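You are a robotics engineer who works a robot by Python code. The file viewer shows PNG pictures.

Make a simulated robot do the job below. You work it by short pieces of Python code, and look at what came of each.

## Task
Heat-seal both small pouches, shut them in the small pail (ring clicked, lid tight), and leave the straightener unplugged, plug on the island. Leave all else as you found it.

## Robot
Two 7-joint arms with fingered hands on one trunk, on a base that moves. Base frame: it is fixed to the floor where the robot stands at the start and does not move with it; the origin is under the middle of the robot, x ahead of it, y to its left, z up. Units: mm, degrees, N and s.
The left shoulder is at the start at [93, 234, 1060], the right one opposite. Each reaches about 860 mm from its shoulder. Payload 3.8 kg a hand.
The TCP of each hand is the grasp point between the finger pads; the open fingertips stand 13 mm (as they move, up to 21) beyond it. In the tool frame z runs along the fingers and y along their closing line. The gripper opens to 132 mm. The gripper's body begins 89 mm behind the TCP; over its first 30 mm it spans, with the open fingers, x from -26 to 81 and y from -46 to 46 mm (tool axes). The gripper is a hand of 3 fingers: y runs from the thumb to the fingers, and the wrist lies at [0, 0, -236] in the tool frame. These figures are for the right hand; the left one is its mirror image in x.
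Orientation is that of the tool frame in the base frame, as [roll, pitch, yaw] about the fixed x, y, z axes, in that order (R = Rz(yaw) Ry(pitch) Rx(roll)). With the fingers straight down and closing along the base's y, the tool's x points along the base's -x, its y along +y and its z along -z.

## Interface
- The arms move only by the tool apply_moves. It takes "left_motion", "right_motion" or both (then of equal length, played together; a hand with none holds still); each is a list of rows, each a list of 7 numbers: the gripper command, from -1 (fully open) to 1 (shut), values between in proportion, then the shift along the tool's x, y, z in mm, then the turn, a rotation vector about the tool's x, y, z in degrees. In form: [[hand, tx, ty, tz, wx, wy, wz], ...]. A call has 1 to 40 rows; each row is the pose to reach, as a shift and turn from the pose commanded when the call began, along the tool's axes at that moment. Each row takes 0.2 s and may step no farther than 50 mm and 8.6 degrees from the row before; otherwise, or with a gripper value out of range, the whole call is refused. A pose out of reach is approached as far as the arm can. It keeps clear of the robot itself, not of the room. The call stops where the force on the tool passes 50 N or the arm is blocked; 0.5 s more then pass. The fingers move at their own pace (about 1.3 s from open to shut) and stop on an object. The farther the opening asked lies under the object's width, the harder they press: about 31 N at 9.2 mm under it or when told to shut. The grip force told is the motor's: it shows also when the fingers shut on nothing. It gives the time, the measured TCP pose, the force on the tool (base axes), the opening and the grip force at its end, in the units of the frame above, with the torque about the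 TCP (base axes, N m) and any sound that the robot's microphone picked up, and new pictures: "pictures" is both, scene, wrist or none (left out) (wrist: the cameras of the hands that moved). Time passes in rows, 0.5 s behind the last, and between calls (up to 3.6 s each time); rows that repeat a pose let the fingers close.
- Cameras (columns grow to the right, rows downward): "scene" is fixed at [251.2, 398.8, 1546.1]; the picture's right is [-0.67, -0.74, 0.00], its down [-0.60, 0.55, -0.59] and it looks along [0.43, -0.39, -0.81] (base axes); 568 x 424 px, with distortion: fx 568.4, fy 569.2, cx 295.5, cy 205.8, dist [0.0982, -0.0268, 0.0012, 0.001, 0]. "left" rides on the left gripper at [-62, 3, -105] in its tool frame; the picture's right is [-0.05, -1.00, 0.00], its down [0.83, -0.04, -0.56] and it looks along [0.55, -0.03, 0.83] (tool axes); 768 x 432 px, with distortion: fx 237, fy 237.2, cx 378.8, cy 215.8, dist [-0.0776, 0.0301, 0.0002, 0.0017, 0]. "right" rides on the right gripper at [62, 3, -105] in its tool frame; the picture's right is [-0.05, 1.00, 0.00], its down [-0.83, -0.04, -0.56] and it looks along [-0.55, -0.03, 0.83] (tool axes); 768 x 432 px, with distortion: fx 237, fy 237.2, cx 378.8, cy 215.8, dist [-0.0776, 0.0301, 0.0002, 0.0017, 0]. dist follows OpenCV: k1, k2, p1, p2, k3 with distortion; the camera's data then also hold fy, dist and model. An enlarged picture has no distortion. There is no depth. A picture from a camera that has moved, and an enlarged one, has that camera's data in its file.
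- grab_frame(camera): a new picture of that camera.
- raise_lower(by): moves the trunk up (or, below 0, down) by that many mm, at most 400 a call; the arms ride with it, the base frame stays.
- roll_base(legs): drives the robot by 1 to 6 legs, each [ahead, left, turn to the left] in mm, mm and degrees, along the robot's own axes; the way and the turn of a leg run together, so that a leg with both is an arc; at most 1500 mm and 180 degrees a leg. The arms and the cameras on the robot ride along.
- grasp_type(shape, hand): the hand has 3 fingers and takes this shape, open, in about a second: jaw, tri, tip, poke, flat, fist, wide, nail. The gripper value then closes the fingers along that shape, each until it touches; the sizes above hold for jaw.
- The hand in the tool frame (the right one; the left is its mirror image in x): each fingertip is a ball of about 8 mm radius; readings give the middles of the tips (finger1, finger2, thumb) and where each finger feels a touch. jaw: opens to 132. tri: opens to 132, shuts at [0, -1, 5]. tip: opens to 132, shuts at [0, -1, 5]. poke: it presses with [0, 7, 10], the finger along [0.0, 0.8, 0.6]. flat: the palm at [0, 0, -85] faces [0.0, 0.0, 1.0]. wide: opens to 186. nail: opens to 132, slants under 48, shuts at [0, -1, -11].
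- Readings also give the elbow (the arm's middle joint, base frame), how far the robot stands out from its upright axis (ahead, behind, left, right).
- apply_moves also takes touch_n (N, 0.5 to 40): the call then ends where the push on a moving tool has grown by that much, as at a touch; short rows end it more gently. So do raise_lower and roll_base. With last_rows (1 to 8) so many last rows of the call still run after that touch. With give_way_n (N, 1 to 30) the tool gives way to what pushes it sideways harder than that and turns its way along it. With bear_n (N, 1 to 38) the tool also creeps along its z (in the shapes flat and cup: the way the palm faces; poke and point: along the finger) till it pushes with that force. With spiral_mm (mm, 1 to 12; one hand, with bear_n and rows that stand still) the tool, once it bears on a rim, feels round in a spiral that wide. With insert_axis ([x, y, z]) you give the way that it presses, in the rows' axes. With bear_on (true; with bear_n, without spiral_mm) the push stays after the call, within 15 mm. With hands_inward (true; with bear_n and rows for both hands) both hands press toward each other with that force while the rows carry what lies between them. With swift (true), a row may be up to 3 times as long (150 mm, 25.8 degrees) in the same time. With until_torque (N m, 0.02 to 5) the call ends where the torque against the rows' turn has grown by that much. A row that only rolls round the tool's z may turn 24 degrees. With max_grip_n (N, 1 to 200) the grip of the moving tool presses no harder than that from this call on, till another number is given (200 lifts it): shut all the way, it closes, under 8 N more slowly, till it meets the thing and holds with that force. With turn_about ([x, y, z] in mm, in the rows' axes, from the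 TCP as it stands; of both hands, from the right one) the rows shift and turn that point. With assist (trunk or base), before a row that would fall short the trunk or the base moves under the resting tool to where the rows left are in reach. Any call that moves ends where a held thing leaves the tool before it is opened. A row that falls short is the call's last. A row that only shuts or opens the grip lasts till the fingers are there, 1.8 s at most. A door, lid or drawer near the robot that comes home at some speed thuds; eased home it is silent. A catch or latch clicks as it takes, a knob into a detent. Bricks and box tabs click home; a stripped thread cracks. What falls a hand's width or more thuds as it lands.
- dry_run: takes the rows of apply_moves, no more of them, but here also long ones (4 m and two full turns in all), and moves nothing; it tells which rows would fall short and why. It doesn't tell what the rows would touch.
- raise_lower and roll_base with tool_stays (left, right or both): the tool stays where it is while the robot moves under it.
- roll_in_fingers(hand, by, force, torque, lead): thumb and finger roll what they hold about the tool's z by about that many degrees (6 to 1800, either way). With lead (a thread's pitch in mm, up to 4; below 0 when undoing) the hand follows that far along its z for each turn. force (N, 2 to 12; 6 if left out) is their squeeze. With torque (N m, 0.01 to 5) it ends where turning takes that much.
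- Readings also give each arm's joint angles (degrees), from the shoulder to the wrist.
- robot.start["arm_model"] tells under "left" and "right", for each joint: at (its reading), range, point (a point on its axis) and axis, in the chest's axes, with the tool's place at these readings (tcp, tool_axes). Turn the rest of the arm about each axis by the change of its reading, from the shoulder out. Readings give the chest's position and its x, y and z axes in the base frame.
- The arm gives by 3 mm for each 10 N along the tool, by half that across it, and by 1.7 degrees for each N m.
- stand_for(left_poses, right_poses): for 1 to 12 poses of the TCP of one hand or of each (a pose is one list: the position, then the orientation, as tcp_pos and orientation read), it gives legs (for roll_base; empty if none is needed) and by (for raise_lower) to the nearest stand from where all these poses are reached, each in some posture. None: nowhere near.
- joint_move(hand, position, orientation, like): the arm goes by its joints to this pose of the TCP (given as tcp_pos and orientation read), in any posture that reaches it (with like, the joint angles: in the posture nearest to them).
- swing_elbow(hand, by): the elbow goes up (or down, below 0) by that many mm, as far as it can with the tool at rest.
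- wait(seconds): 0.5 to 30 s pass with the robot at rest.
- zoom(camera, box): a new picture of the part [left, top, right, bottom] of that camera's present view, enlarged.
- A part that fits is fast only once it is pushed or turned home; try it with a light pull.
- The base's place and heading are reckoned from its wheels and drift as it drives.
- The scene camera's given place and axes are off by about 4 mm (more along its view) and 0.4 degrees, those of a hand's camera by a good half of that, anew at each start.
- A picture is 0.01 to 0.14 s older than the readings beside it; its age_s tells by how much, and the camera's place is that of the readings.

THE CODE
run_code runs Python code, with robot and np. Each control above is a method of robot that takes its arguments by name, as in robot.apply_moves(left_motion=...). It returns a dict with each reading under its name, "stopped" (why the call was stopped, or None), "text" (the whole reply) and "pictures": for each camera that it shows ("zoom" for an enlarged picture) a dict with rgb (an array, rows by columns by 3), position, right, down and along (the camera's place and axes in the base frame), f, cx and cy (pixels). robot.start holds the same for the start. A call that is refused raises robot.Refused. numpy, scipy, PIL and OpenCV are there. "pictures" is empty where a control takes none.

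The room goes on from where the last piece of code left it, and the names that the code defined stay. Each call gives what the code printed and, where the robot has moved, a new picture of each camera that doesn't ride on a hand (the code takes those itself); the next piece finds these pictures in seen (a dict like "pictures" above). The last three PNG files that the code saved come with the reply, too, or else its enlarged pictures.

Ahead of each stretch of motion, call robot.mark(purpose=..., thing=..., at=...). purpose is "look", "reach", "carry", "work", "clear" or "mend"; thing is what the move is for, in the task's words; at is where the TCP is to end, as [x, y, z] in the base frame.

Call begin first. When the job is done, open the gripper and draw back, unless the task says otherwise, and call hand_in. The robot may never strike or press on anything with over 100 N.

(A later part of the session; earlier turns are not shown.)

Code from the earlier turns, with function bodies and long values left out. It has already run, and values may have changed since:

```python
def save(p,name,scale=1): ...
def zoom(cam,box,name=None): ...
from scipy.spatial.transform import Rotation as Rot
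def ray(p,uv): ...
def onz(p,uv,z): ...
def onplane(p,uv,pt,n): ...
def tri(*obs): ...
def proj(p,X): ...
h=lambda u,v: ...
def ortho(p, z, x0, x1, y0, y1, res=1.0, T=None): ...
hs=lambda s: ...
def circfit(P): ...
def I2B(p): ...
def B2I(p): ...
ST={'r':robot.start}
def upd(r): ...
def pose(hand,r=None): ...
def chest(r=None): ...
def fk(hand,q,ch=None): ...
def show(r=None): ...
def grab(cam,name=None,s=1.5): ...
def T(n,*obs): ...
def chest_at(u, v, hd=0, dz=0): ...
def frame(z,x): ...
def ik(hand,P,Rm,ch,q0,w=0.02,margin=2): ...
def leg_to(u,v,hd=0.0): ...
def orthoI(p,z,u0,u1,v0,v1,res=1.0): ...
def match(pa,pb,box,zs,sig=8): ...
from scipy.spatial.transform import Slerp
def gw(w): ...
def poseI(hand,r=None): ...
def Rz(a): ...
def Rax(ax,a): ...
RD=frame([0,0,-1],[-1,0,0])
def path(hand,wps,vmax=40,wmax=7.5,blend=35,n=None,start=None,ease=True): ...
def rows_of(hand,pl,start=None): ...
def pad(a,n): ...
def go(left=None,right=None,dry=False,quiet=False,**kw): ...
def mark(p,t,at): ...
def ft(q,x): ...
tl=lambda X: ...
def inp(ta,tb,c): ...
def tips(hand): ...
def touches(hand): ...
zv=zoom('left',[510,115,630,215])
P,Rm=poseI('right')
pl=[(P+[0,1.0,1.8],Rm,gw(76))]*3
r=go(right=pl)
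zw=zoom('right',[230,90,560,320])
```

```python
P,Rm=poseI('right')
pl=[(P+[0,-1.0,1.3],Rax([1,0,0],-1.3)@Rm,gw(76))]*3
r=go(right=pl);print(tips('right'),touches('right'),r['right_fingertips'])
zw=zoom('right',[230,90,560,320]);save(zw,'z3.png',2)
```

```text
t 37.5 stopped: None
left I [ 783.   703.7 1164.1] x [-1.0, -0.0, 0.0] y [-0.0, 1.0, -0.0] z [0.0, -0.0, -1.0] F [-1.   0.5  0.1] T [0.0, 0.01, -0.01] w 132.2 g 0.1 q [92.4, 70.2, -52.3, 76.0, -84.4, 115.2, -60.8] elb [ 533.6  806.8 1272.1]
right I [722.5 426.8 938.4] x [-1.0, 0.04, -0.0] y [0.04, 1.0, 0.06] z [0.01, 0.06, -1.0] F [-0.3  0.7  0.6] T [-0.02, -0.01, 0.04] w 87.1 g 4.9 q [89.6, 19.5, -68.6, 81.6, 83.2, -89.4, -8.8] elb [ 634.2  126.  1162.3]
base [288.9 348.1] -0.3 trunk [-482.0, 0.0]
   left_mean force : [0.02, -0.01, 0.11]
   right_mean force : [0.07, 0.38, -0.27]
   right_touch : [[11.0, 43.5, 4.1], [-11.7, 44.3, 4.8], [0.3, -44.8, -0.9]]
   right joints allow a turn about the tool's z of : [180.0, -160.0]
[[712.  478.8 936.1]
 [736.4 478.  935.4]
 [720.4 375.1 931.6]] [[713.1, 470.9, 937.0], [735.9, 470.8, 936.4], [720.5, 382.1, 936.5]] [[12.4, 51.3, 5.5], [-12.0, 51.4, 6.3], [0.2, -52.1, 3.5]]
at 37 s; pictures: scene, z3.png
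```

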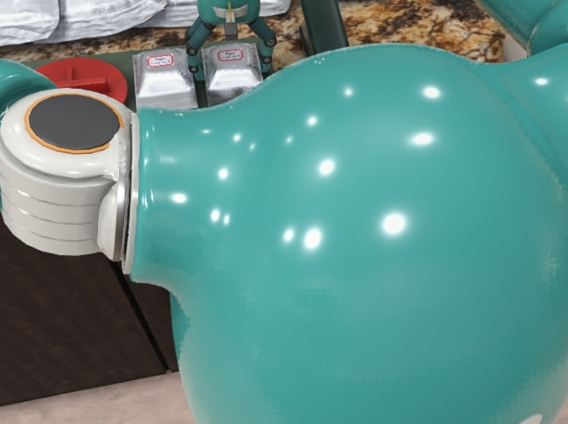

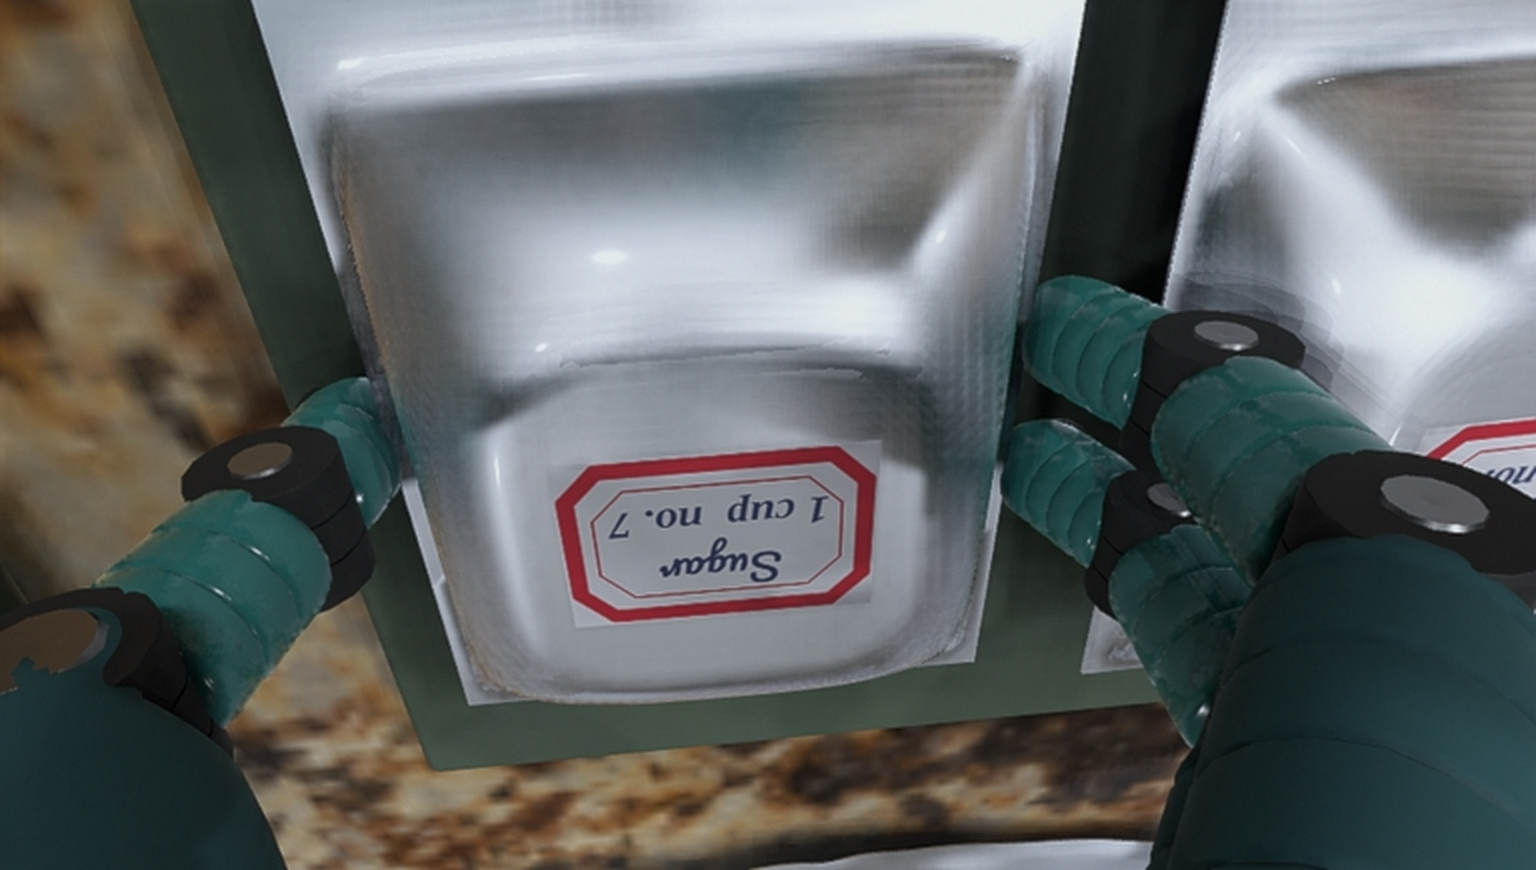

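```python
mark('carry','small pouch no. 7',(755.5,185,932))
P,Rm=poseI('right')
pl=[(P+[0,0,dz],Rm,gw(76)) for dz in (0,1.5,4,8,11,12,12,12,12)]
r=go(right=pl,max_grip_n=6.5);print(tips('right'),touches('right'),r['right_fingertips'])
zw=zoom('right',[230,90,560,320]);save(zw,'z3.png',2)
```

```text
t 39.8 stopped: stopped in row 9 (right hand): the held thing left the tool; the commanded pose is now the measured one
left I [ 783.2  703.4 1164.1] x [-1.0, -0.0, 0.0] y [-0.0, 1.0, -0.0] z [0.0, -0.0, -1.0] F [ 0.5  0.5 -0.1] T [0.01, -0.02, 0.01] w 132.2 g 0.0 q [92.4, 70.2, -52.3, 76.0, -84.4, 115.2, -60.7] elb [ 533.6  806.8 1272.1]
right I [722.6 425.1 951.9] x [-1.0, 0.04, -0.0] y [0.04, 1.0, 0.06] z [0.01, 0.06, -1.0] F [ 0.3 -1.   0.1] T [0.0, 0.01, -0.03] w 77.9 g 0.1 q [90.5, 19.9, -67.6, 82.1, 84.1, -90.5, -8.5] elb [ 635.8  127.6 1171. ]
base [289. 348.] -0.3 trunk [-482.0, 0.0]
   left_mean force : [-0.12, 0.01, -0.3]
   right_mean force : [-0.54, 0.05, -0.85]
   right_touch : [None, None, [0.1, -43.1, 2.2]]
   right joints allow a turn about the tool's z of : [190.0, -160.0]
   stopped in row 9 (right hand) : the held thing left the tool; the commanded pose is now the measured one
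[[712.7 473.7 950.3]
 [736.2 471.3 950.4]
 [720.5 376.1 944.7]] [None, None, [720.8, 382.3, 946.9]] [[11.8, 48.0, 4.7], [-11.8, 46.5, 4.6], [0.2, -49.4, 4.0]]
at 40 s; pictures: scene, z3.png
```

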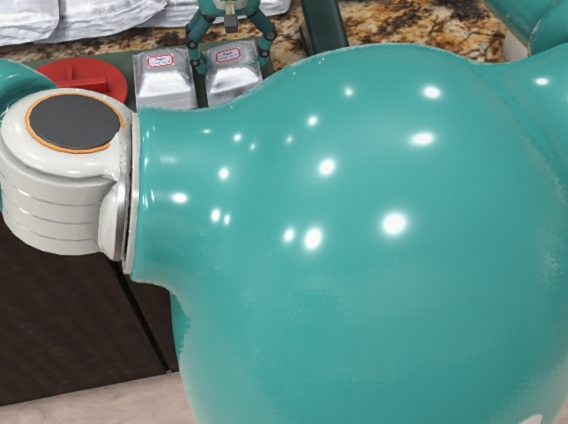

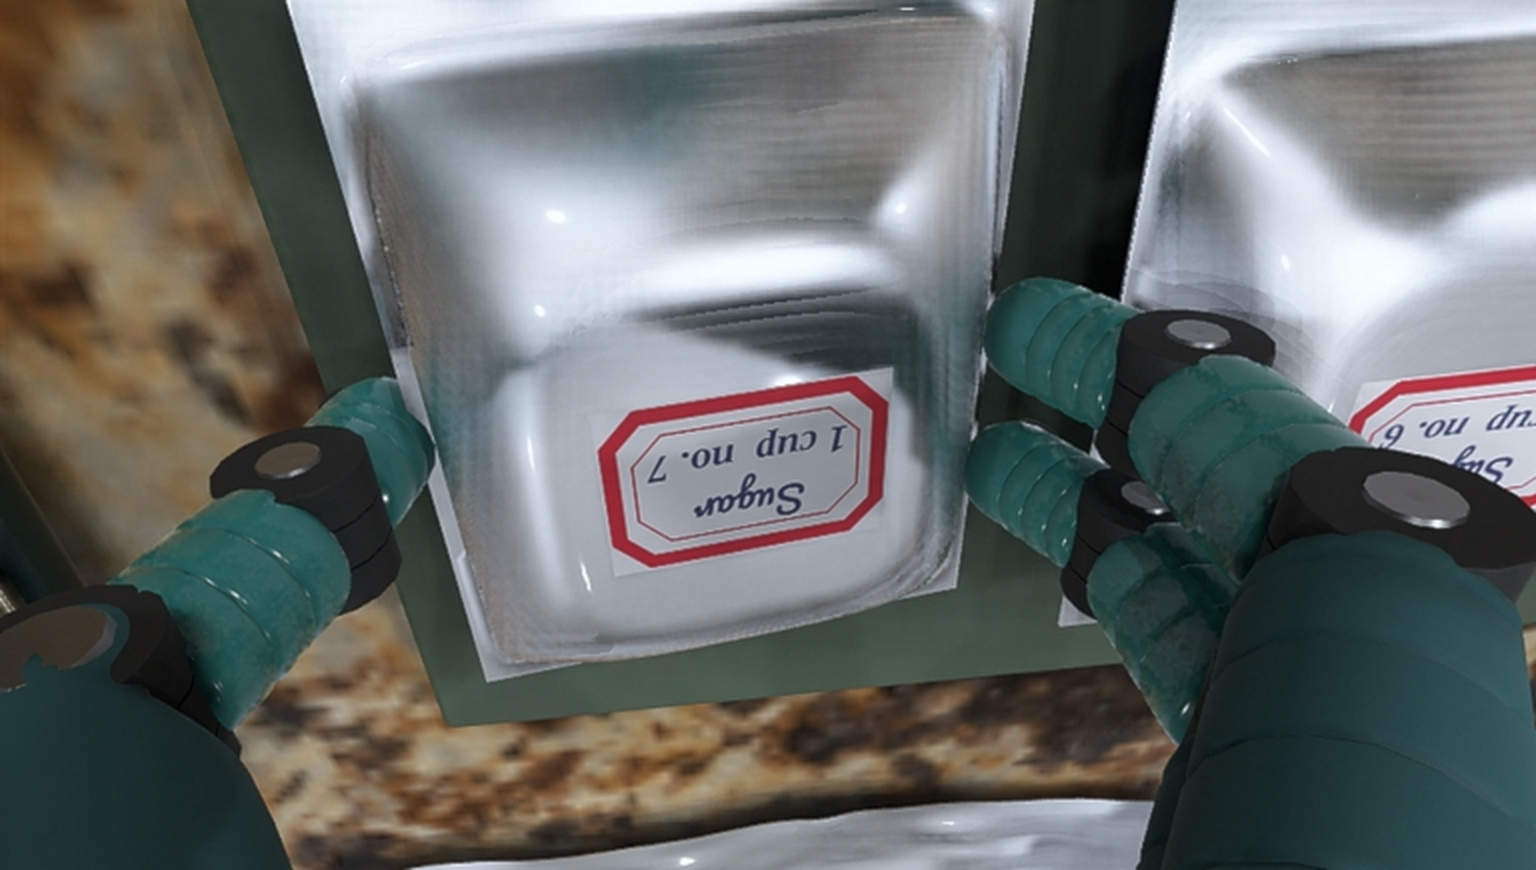

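```python
print(ST['r']['text'])
r=upd(robot.wait(seconds=2.0));show();print(B2I(r['right_mean force']),tips('right'),touches('right'),r['right_fingertips'])
zu=zoom('scene',[170,10,290,110]);save(zu,'z1.png',2)
zv=zoom('left',[510,115,630,215]);save(zv,'z2.png',2)
zw=zoom('right',[230,90,560,320]);save(zw,'z3.png',2)
```

```text
time_s: 39.8
left_tcp_pos: [1033.8, 198.7, 1164.1]
left_orientation: [-179.8, 0.0, 149.1]
left_contact_force: [0.7, 0.2, -0.1]
left_mean force: [-0.12, 0.01, -0.3]
left_torque: [0.0, -0.02, 0.01]
left_width: 132.2
left_finger_force: 0.0
left_shape: jaw
left_fingertips: [[-11.9, 74.1, 5.4], [11.7, 73.6, 4.8], [-0.3, -75.4, 4.2]]
left_joint angles: [92.4, 70.2, -52.3, 76.0, -84.4, 115.2, -60.7]
left_elbow: [873.3, 416.0, 1272.1]
right_tcp_pos: [838.3, -8.5, 951.9]
right_orientation: [176.3, 0.2, 146.7]
right_contact_force: [-0.2, -1.0, 0.1]
right_mean force: [-0.54, 0.05, -0.85]
right_torque: [0.01, 0.01, -0.03]
right_width: 77.9
right_finger_force: 0.1
right_shape: jaw
right_fingertips: [[11.8, 48.0, 4.7], [-11.8, 46.5, 4.6], [0.2, -49.4, 4.0]]
right_touch: [-, -, [0.1, -43.1, 2.2]]
right_joint angles: [90.5, 19.9, -67.6, 82.1, 84.1, -90.5, -8.5]
right_elbow: [610.5, -218.6, 1171.0]
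right joints allow a turn about the tool's z of: [190.0, -160.0]
trunk travel left (down, up): [-482.0, 0.0]
robot x, y, heading: [427.1, 149.1, -31.4]
stands out: [581.0, 280.0, 530.0, 310.0]
chest position: [410.8, 156.7, 1183.2]
chest axes: [[0.8513, -0.5109, -0.1194], [0.5145, 0.8575, 0.0001], [0.1023, -0.0615, 0.9929]]
stopped in row 9 (right hand): the held thing left the tool; the commanded pose is now the measured one
t 41.8 stopped: None
left I [ 783.1  703.4 1164.4] x [-1.0, -0.0, 0.0] y [-0.0, 1.0, -0.0] z [0.0, -0.0, -1.0] F [ 0.3  0.1 -0.4] T [-0.04, 0.01, -0.01] w 132.2 g 0.2 q [92.4, 70.3, -52.3, 76.0, -84.4, 115.2, -60.7] elb [ 533.6  806.8 1272.1]
right I [722.6 425.1 952.1] x [-1.0, 0.04, -0.0] y [0.04, 1.0, 0.06] z [0.01, 0.06, -1.0] F [-0.2 -1.   0.7] T [-0.0, 0.04, -0.02] w 77.3 g 0.1 q [90.5, 19.9, -67.6, 82.1, 84.1, -90.6, -8.5] elb [ 635.8  127.6 1171. ]
base [289. 348.] -0.3 trunk [-482.0, 0.0]
   left_mean force : [-0.17, 0.13, -0.08]
   right_mean force : [-0.77, -0.68, -0.21]
   right_touch : [None, None, [-0.2, -41.5, 1.4]]
[-0.3 -1.  -0.2] [[712.7 471.5 950.3]
 [736.2 471.3 950.5]
 [721.1 378.7 945.4]] [None, None, [721.2, 383.8, 948.1]] [[11.7, 45.8, 4.6], [-11.8, 46.5, 4.6], [-0.3, -46.8, 3.8]]
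at 42 s; pictures: scene, z1.png, z2.png, z3.png
```

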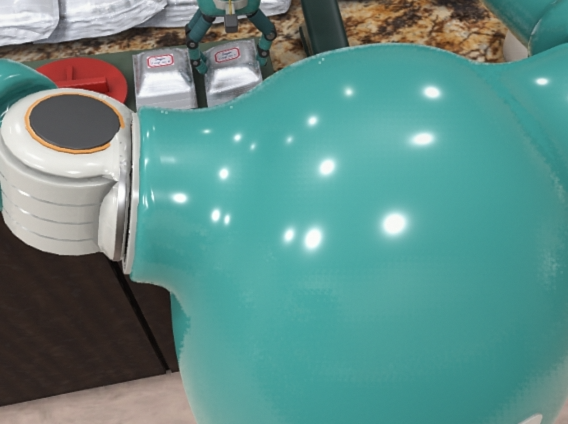

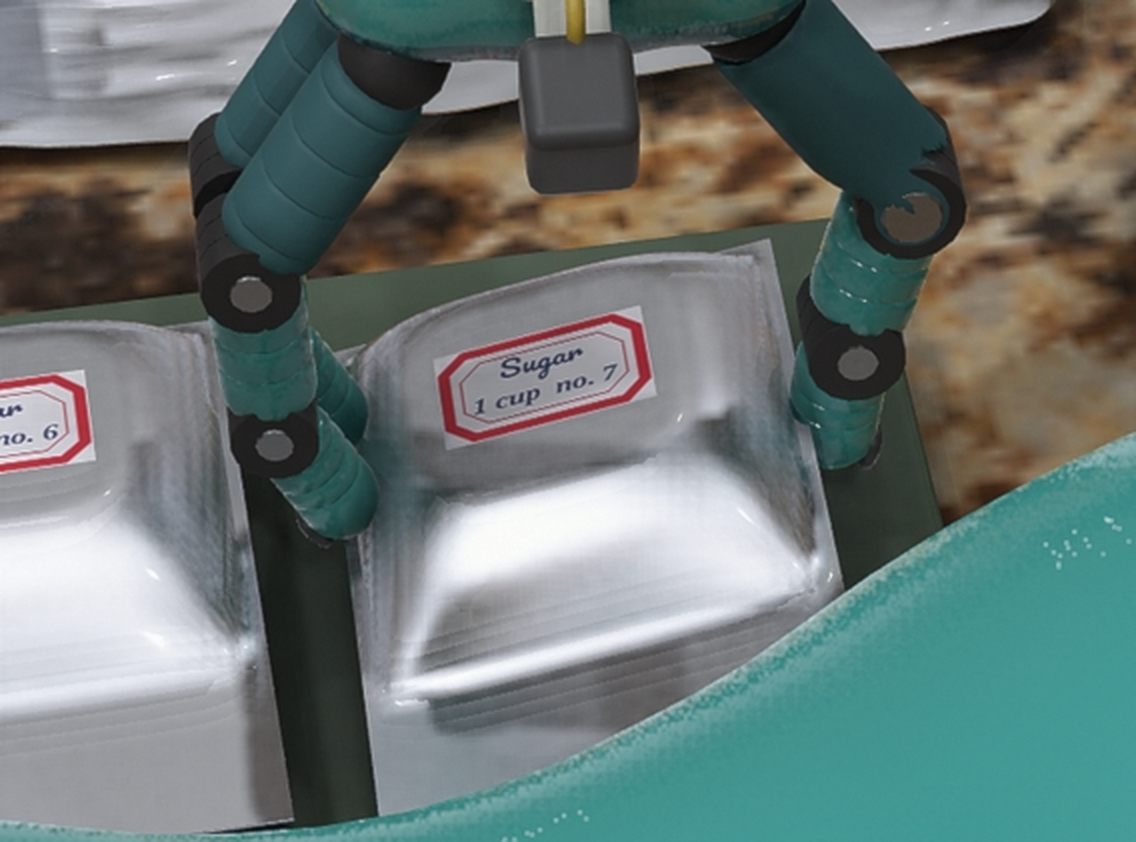

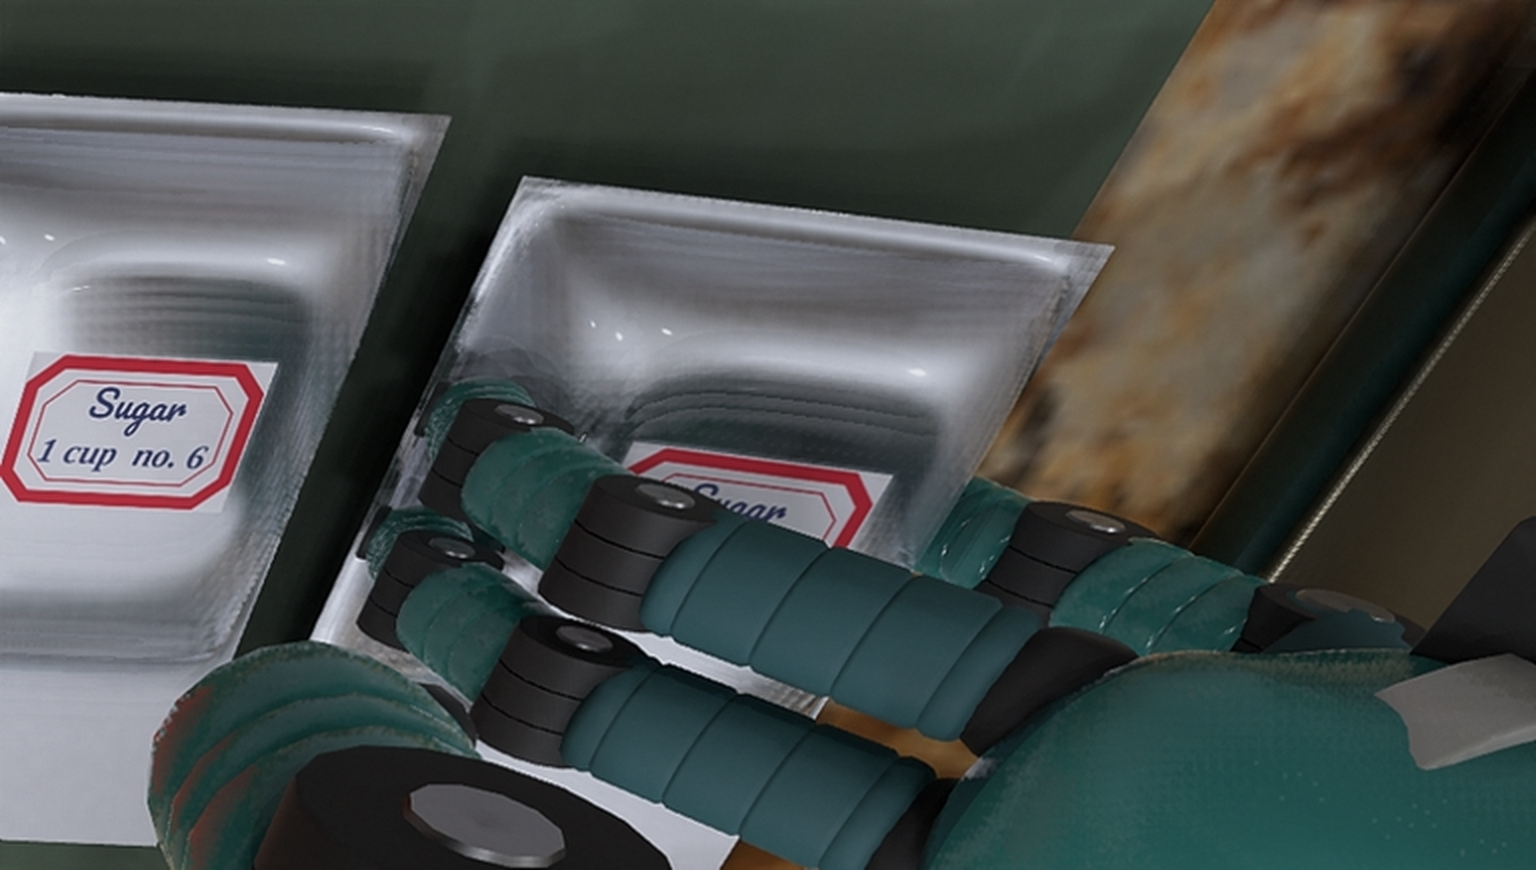

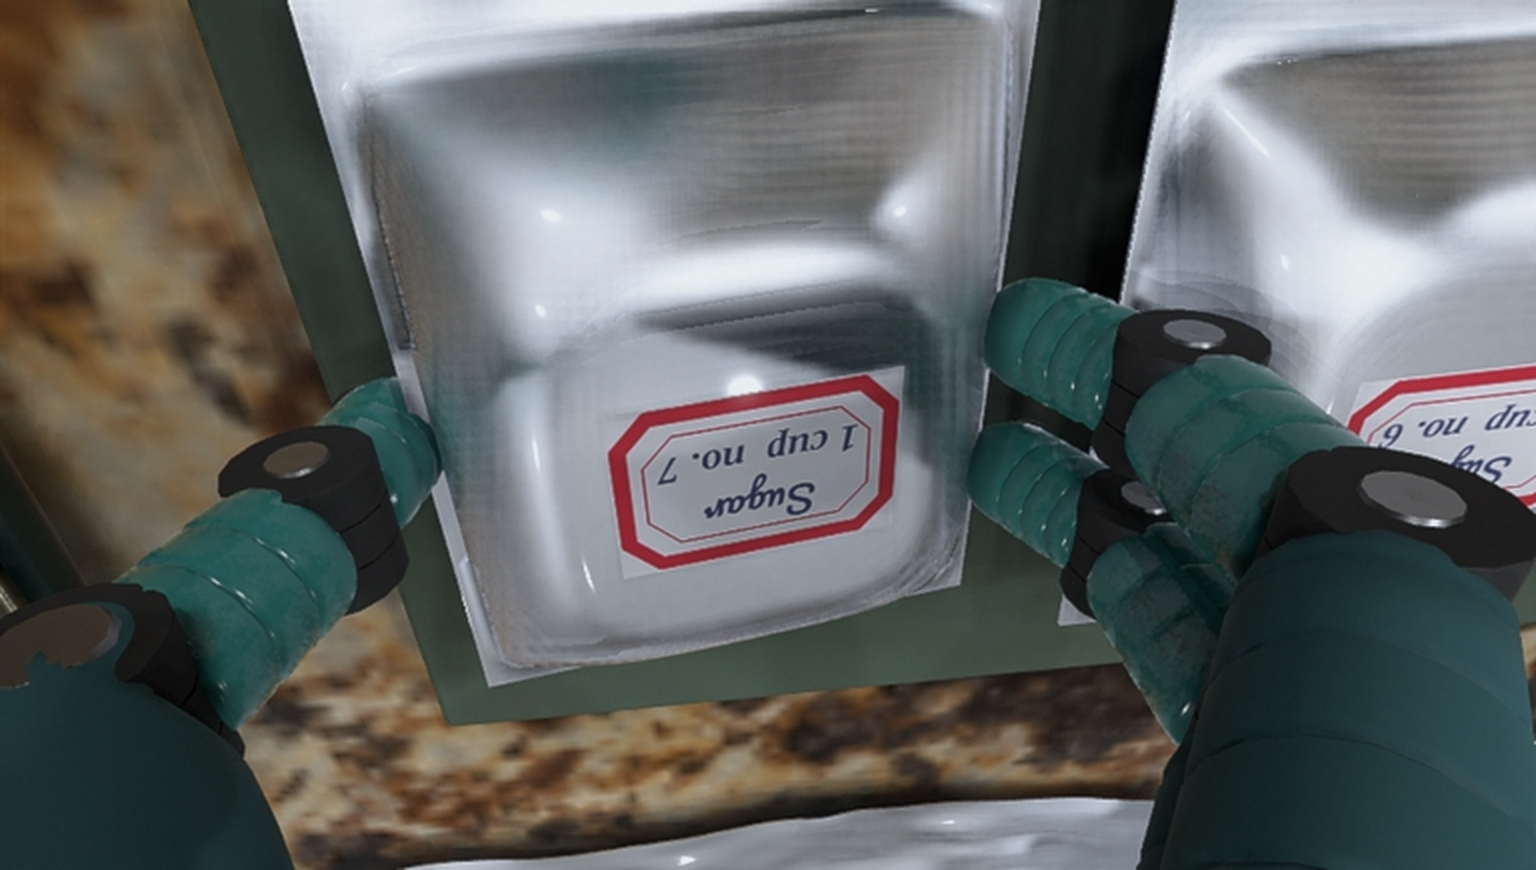

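```python
P,Rm=poseI('right')
a=T('bR',(zw,h(490,686)),(zv,h(1115,246)));b=T('bL',(zw,h(961,584)),(zv,h(524,177)))
ta,tb=tl(a),tl(b);print(ta,tb,np.linalg.norm(a-b),np.degrees(np.arctan2(b[2]-a[2],b[1]-a[1])))
print(inp(ta,tb,[0,-41.5,1.4]),inp(ta,tb,[0,-46.8,3.8]),inp(ta,tb,[0,46,4.6]))
zx=zoom('right',[250,170,350,250]);save(zx,'z1.png',1.5)
zy=zoom('scene',[240,35,290,80]);save(zy,'z2.png',2)
```

```text
bR [770.9 383.6 950.7] [1.9 1.9]
bL [772.6 471.7 935.9] [1.7 1.7]
[-49.9 -39.6  -0.9] [-48.1  47.4  19.4] 89.31226822025911 -9.544235415204644
(np.float64(-46.0), np.float64(-2.6)) (np.float64(-50.6), np.float64(-6.2)) (np.float64(39.9), np.float64(14.1))
at 42 s; pictures: z1.png, z2.png
```

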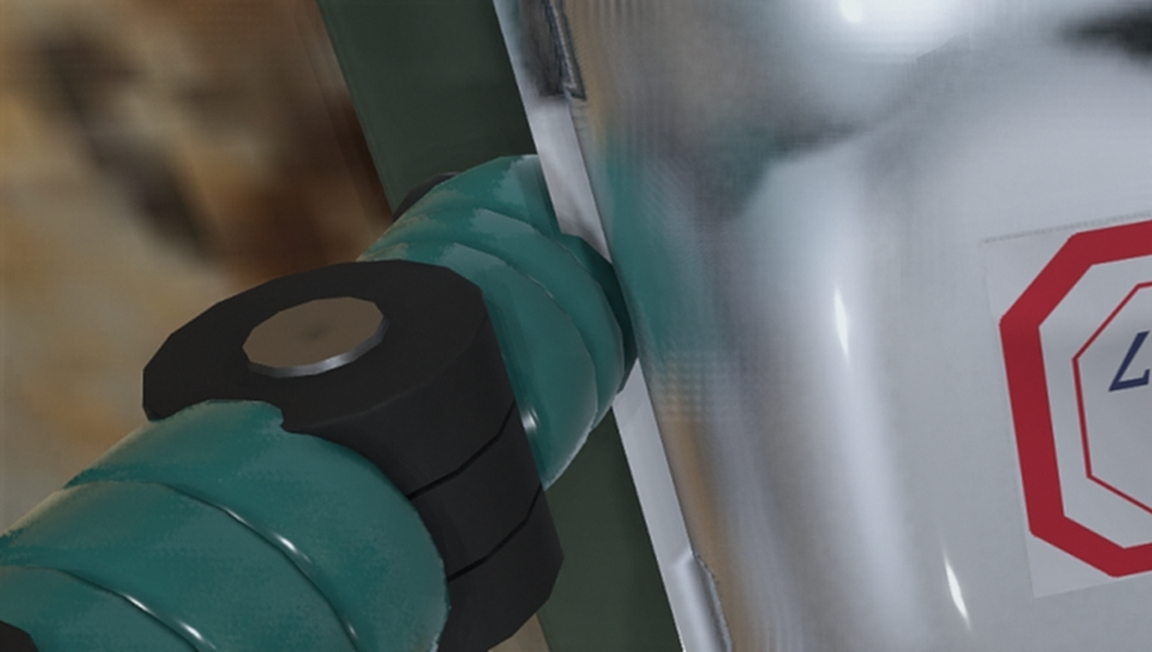

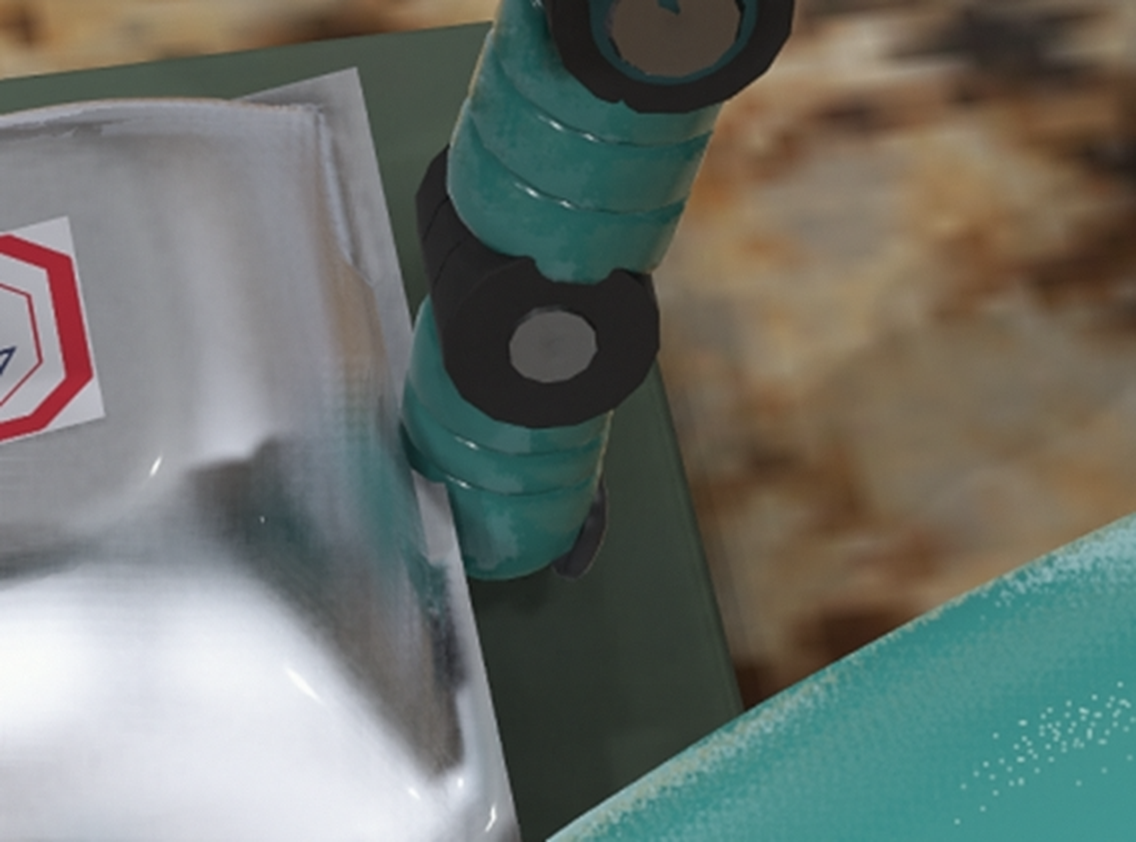

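```python
mark('mend','small pouch no. 7',(721,428,952.3))
Rl=Rz(-2.0)@RD
P,Rm=poseI('right')
sl=Slerp([0,1],Rot.from_matrix([Rm,Rl]))
pl=[(P+[0,0.5,-0.5],sl([.2]).as_matrix()[0],gw(84)),(P+[-0.5,1.5,-0.5],sl([.5]).as_matrix()[0],gw(94)),(np.array([721,428,952.3]),Rl,gw(94))]
r=go(right=pl,max_grip_n=14,quiet=True);print(poseI('right')[0],tips('right'),touches('right'))
P,Rm=poseI('right')
r=go(right=[(P,Rm,gw(58))]*3);print(tips('right'),touches('right'),r['right_fingertips'])
zu=zoom('scene',[170,10,290,110]);save(zu,'z1.png',2)
zw=zoom('right',[230,90,560,320]);save(zw,'z3.png',2)
```

```text
[720.5 430.1 953.7] [[710.  486.2 949.5]
 [734.5 485.2 947. ]
 [718.8 373.6 949.3]] []
t 44.1 stopped: stopped in row 3 (right hand): the held thing left the tool; the commanded pose is now the measured one
left I [ 783.1  703.5 1164.4] x [-1.0, -0.0, 0.0] y [-0.0, 1.0, -0.0] z [0.0, -0.0, -1.0] F [ 0.9 -0.1  0.1] T [0.0, 0.04, 0.03] w 132.2 g 0.1 q [92.4, 70.3, -52.3, 76.0, -84.4, 115.2, -60.8] elb [ 533.6  806.8 1272.1]
right I [720.5 429.8 954.2] x [-1.0, 0.04, -0.0] y [0.04, 1.0, 0.0] z [0.0, 0.0, -1.0] F [-0.3 -0.8  0.7] T [0.01, -0.02, 0.0] w 72.1 g 5.1 q [92.3, 17.4, -68.6, 79.0, 84.6, -93.1, -8.5] elb [ 637.5  144.7 1173.8]
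base [289. 348.] -0.3 trunk [-482.0, 0.0]
   left_mean force : [0.17, -0.41, 0.12]
   right_mean force : [0.05, -0.32, 0.36]
   right_touch : [[10.6, 36.4, 9.2], [-11.7, 37.0, 8.6], [0.4, -40.2, 7.8]]
   right joints allow a turn about the tool's z of : [180.0, -160.0]
   stopped in row 3 (right hand) : the held thing left the tool; the commanded pose is now the measured one
[[710.6 472.7 948.1]
 [734.5 472.3 949.2]
 [719.  383.8 948.9]] [[711.4, 466.6, 945.0], [733.7, 466.4, 945.7], [718.6, 389.7, 946.3]] [[11.6, 42.4, 6.2], [-12.3, 43.0, 5.1], [-0.3, -46.1, 5.2]]
at 44 s; pictures: scene, z1.png, z3.png
```

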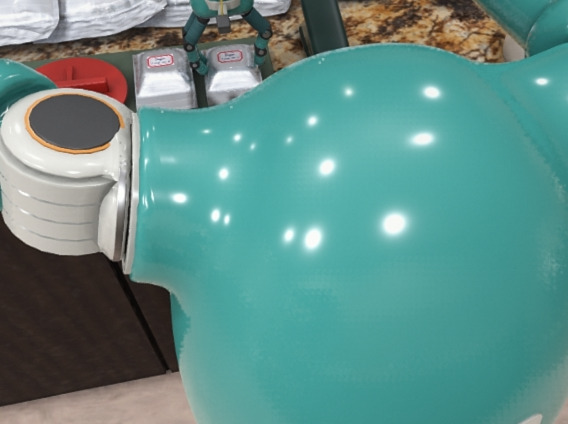

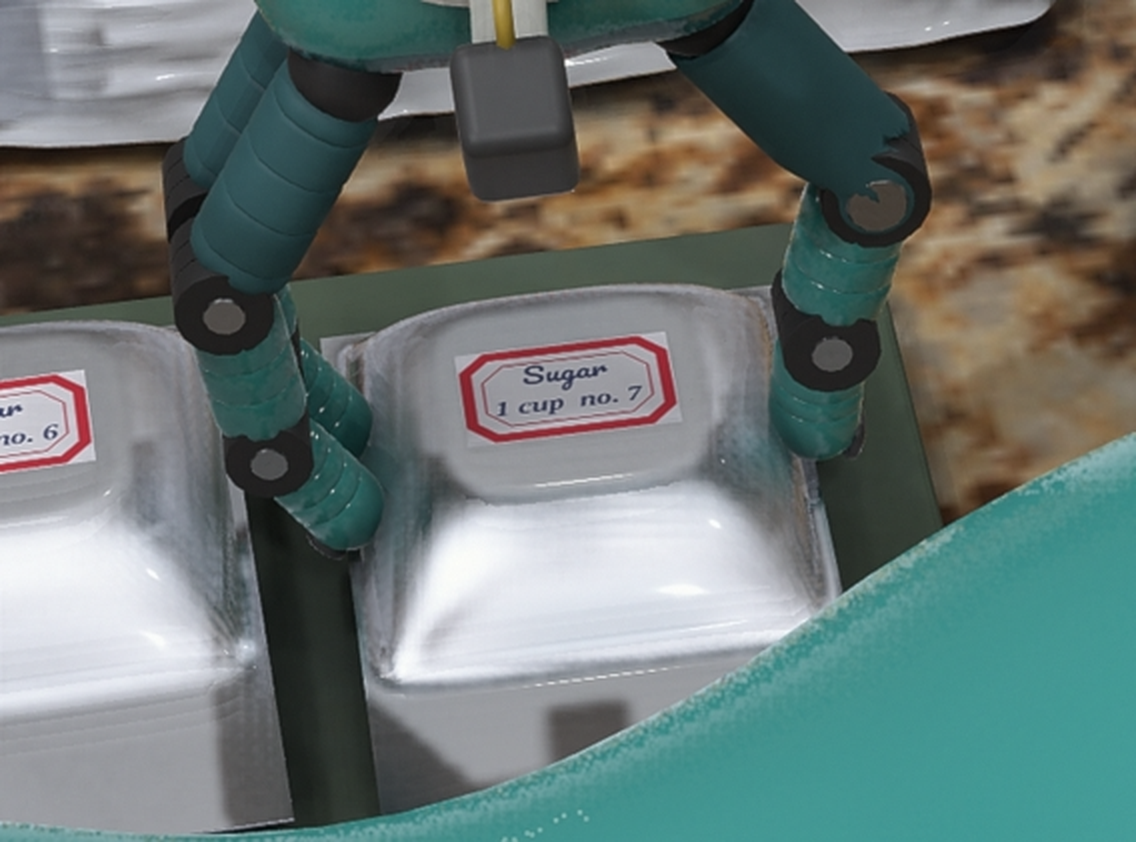

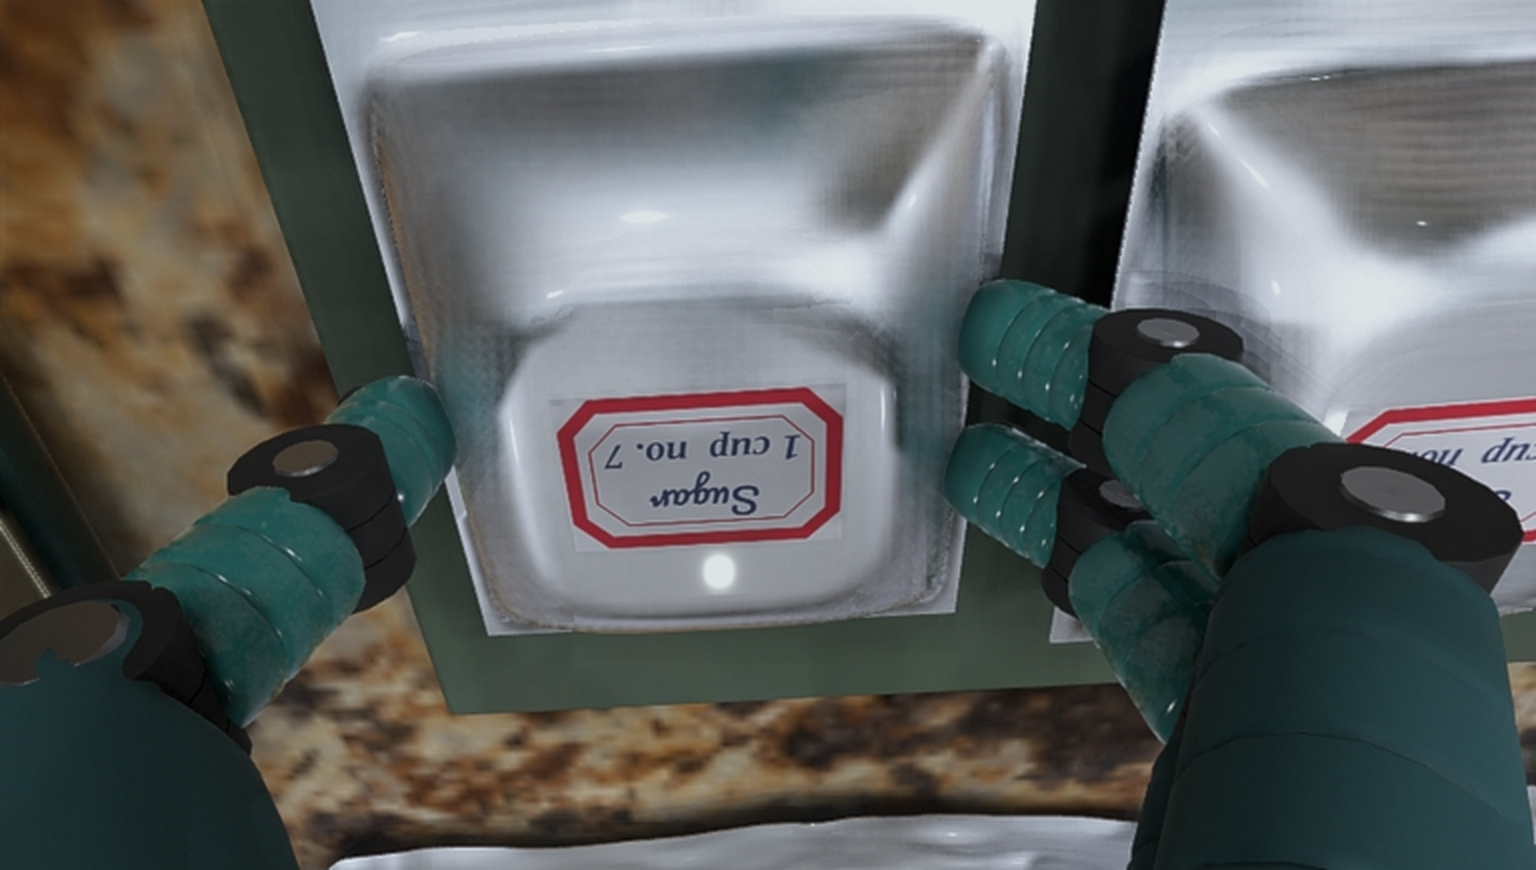

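```python
print(ST['r']['text'][-900:])
P,Rm=poseI('right')
r=go(right=[(P,Rm,gw(58))]*4,max_grip_n=14);print(B2I(r['right_mean force']),tips('right'),touches('right'),r['right_fingertips'])
```

```text
3.4, 954.2]
right_orientation: [179.9, 0.1, 146.7]
right_contact_force: [-0.7, -0.5, 0.7]
right_mean force: [0.05, -0.32, 0.36]
right_torque: [0.0, -0.02, 0.0]
right_width: 72.1
right_finger_force: 5.1
right_shape: jaw
right_fingertips: [[11.6, 42.4, 6.2], [-12.3, 43.0, 5.1], [-0.3, -46.1, 5.2]]
right_touch: [[10.6, 36.4, 9.2], [-11.7, 37.0, 8.6], [0.4, -40.2, 7.8]]
right_joint angles: [92.3, 17.4, -68.6, 79.0, 84.6, -93.1, -8.5]
right_elbow: [620.8, -204.8, 1173.8]
right joints allow a turn about the tool's z of: [180.0, -160.0]
trunk travel left (down, up): [-482.0, 0.0]
robot x, y, heading: [427.1, 149.1, -31.4]
stands out: [581.0, 280.0, 530.0, 305.0]
chest position: [410.7, 156.7, 1183.2]
chest axes: [[0.8514, -0.5109, -0.1191], [0.5146, 0.8575, 0.0001], [0.1021, -0.0614, 0.9929]]
stopped in row 3 (right hand): the held thing left the tool; the commanded pose is now the measured one
t 45.1 stopped: None
left I [ 783.   703.6 1164.3] x [-1.0, -0.0, 0.0] y [-0.0, 1.0, -0.0] z [0.0, -0.0, -1.0] F [-0.4 -0.3 -0.2] T [-0.01, 0.0, 0.06] w 132.2 g 0.1 q [92.4, 70.2, -52.3, 76.0, -84.4, 115.2, -60.8] elb [ 533.6  806.8 1272.1]
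right I [719.3 428.3 954.3] x [-1.0, 0.04, -0.0] y [0.04, 1.0, 0.0] z [0.0, 0.0, -1.0] F [-0.5  0.1  1.8] T [0.02, 0.01, 0.0] w 69.7 g 4.8 q [92.4, 17.4, -68.6, 79.0, 84.6, -93.2, -8.5] elb [ 637.5  144.7 1173.8]
base [289. 348.] -0.3 trunk [-482.0, 0.0]
   left_mean force : [0.24, -0.19, -0.08]
   right_mean force : [0.08, 0.11, 1.71]
   right_touch : [[11.0, 34.7, 8.8], [-11.4, 36.0, 9.7], [-0.1, -40.0, 8.8]]
   right joints allow a turn about the tool's z of : [180.0, -160.0]
[0.  0.1 1.7] [[708.6 469.8 949.7]
 [732.9 469.2 949.5]
 [717.5 383.5 949.6]] [[709.7, 463.4, 945.5], [732.1, 463.8, 944.7], [717.8, 388.3, 945.4]] [[12.3, 41.1, 4.7], [-12.0, 41.4, 4.9], [0.0, -44.8, 4.6]]
at 45 s; pictures: scene
```

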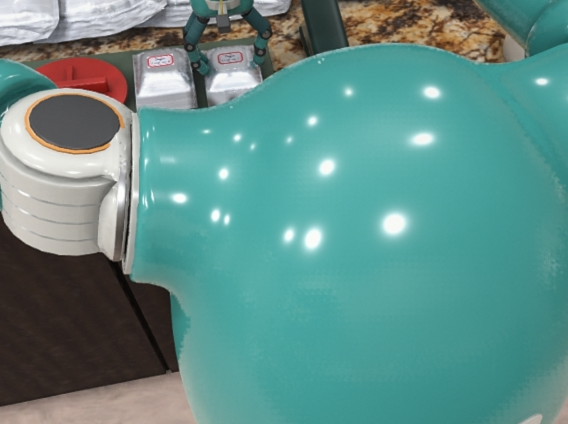

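```python
mark('mend','small pouch no. 7',(720,425.5,940.7))
Rg=Rax([1,0,0],2.0)@Rz(-2.3)@RD
P,Rm=poseI('right')
sl=Slerp([0,1],Rot.from_matrix([Rm,Rg]))
tg=np.array([720,425,940.7])
pl=[(P+[0,-1,0],Rm,gw(88)),(P+[0.4,-3,-2],sl([.4]).as_matrix()[0],gw(94)),(tg+[0,0,5],sl([.8]).as_matrix()[0],gw(94)),(tg+[0,0,1],Rg,gw(94)),(tg,Rg,gw(94))]
r=go(right=pl);print(tips('right'),touches('right'))
zw=zoom('right',[230,90,560,320]);save(zw,'z3.png',2)
```

```text
t 46.7 stopped: None
left I [ 783.1  703.6 1164.5] x [-1.0, -0.0, 0.0] y [-0.0, 1.0, -0.0] z [0.0, -0.0, -1.0] F [0.7 0.4 0.8] T [-0.03, -0.02, -0.02] w 132.2 g 0.1 q [92.5, 70.3, -52.3, 76.0, -84.4, 115.2, -60.7] elb [ 533.2  808.7 1274. ]
right I [720.8 426.5 940.9] x [-1.0, 0.04, 0.0] y [0.04, 1.0, 0.03] z [-0.0, 0.03, -1.0] F [ 0.2  0.  -0.7] T [0.02, 0.0, 0.02] w 97.0 g 0.0 q [90.2, 18.6, -68.7, 80.5, 83.6, -91.1, -9.0] elb [ 634.4  131.9 1166.3]
base [289. 348.] -0.3 trunk [-482.0, 0.0]
   right joints allow a turn about the tool's z of : [190.0, -160.0]
[[710.7 483.9 938.1]
 [735.1 482.2 937.7]
 [719.1 370.4 935.4]] []
at 47 s; pictures: scene, z3.png
```

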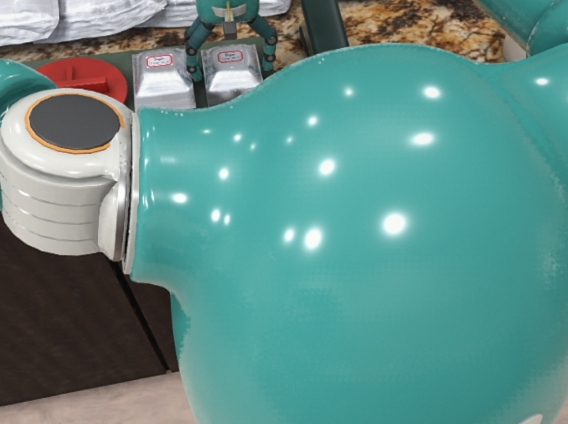

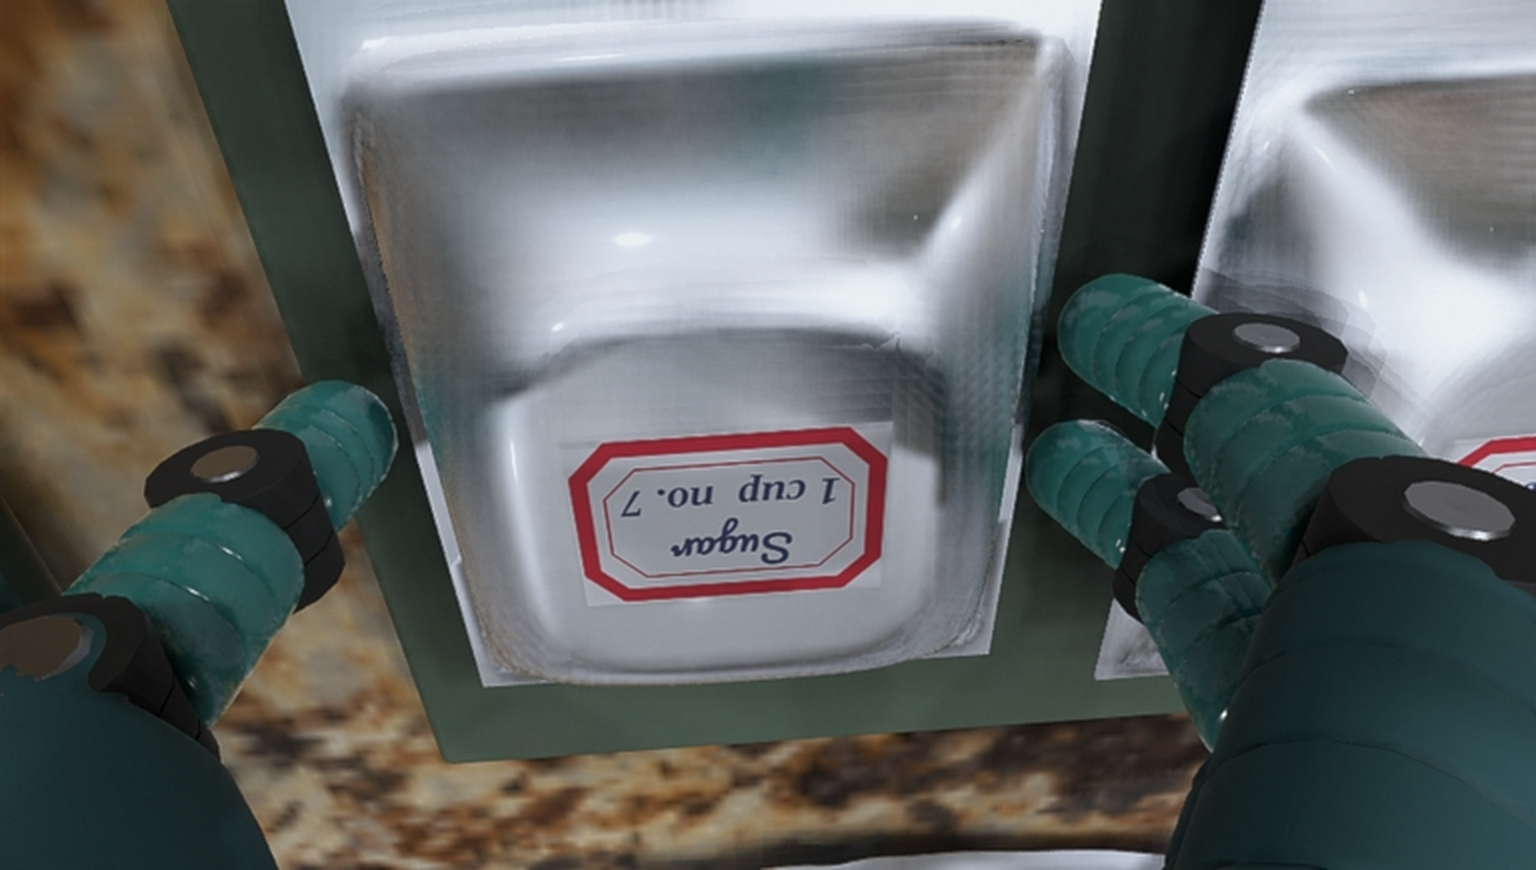

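```python
P,Rm=poseI('right')
r=go(right=[(P+[0,0,-1.0],Rm,gw(94)),(P+[0,0,-1.0],Rm,gw(60)),(P+[0,0,-1.0],Rm,gw(60))],max_grip_n=18);print(tips('right'),touches('right'),r['right_fingertips'])
zw=zoom('right',[230,90,560,320]);save(zw,'z2.png',2)
r=upd(robot.wait(seconds=1.0));show();print(tips('right'),touches('right'),r['right_fingertips'])
zw=zoom('right',[230,90,560,320]);save(zw,'z3.png',2)
```

```text
t 48.2 stopped: None
left I [ 783.1  703.5 1164.5] x [-1.0, -0.0, 0.0] y [-0.0, 1.0, -0.0] z [0.0, -0.0, -1.0] F [-0.1 -0.3 -0.3] T [0.04, 0.01, 0.01] w 132.2 g 0.1 q [92.5, 70.3, -52.3, 76.0, -84.4, 115.2, -60.7] elb [ 533.2  808.7 1274. ]
right I [720.8 424.8 939.7] x [-1.0, 0.04, 0.0] y [0.04, 1.0, 0.03] z [-0.0, 0.03, -1.0] F [-0.2 -0.   0.2] T [0.01, -0.04, 0.03] w 43.6 g 6.7 q [90.2, 18.5, -68.8, 80.4, 83.5, -91.1, -9.0] elb [ 636.6  130.9 1164.7]
base [289. 348.] -0.3 trunk [-482.0, 0.0]
   left_mean force : [0.02, -0.12, 0.54]
   right_mean force : [-0.15, -0.25, 0.04]
   right_touch : [[11.8, 21.2, 0.5], [-10.9, 21.1, 0.3], [-0.3, -21.4, 2.9]]
   right joints allow a turn about the tool's z of : [180.0, -160.0]
[[710.  452.9 936.9]
 [733.4 450.5 936.1]
 [719.5 397.3 936.9]] [[709.8, 446.5, 939.8], [732.4, 445.5, 940.0], [720.2, 403.5, 936.2]] [[11.8, 27.6, 3.6], [-11.7, 26.0, 4.4], [0.2, -27.6, 2.0]]
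t 49.2 stopped: None
left I [ 783.   703.7 1164.3] x [-1.0, -0.0, 0.0] y [-0.0, 1.0, -0.0] z [0.0, -0.0, -1.0] F [ 0.3 -0.4  0.1] T [-0.01, -0.02, 0.0] w 132.2 g 0.1 q [92.4, 70.3, -52.3, 76.0, -84.4, 115.2, -60.7] elb [ 533.2  808.7 1274. ]
right I [720.7 425.4 940.2] x [-1.0, 0.04, 0.0] y [0.04, 1.0, 0.03] z [-0.0, 0.03, -1.0] F [-0.3  1.6 -0.7] T [-0.01, -0.03, -0.04] w 41.0 g 1.1 q [90.2, 18.5, -68.8, 80.4, 83.5, -91.1, -9.0] elb [ 636.6  130.9 1164.7]
base [289. 348.] -0.3 trunk [-482.0, 0.0]
   left_mean force : [0.03, -0.11, 0.39]
   right_mean force : [0.33, 0.34, -0.06]
   right_touch : [[11.5, 37.9, -23.4], None, None]
[[710.4 452.6 936.6]
 [733.5 450.7 936.2]
 [719.8 395.2 934.9]] [[710.6, 462.9, 964.7], None, None] [[11.3, 26.7, 4.4], [-11.9, 25.7, 4.7], [-0.3, -30.3, 4.4]]
at 49 s; pictures: scene, z2.png, z3.png
```

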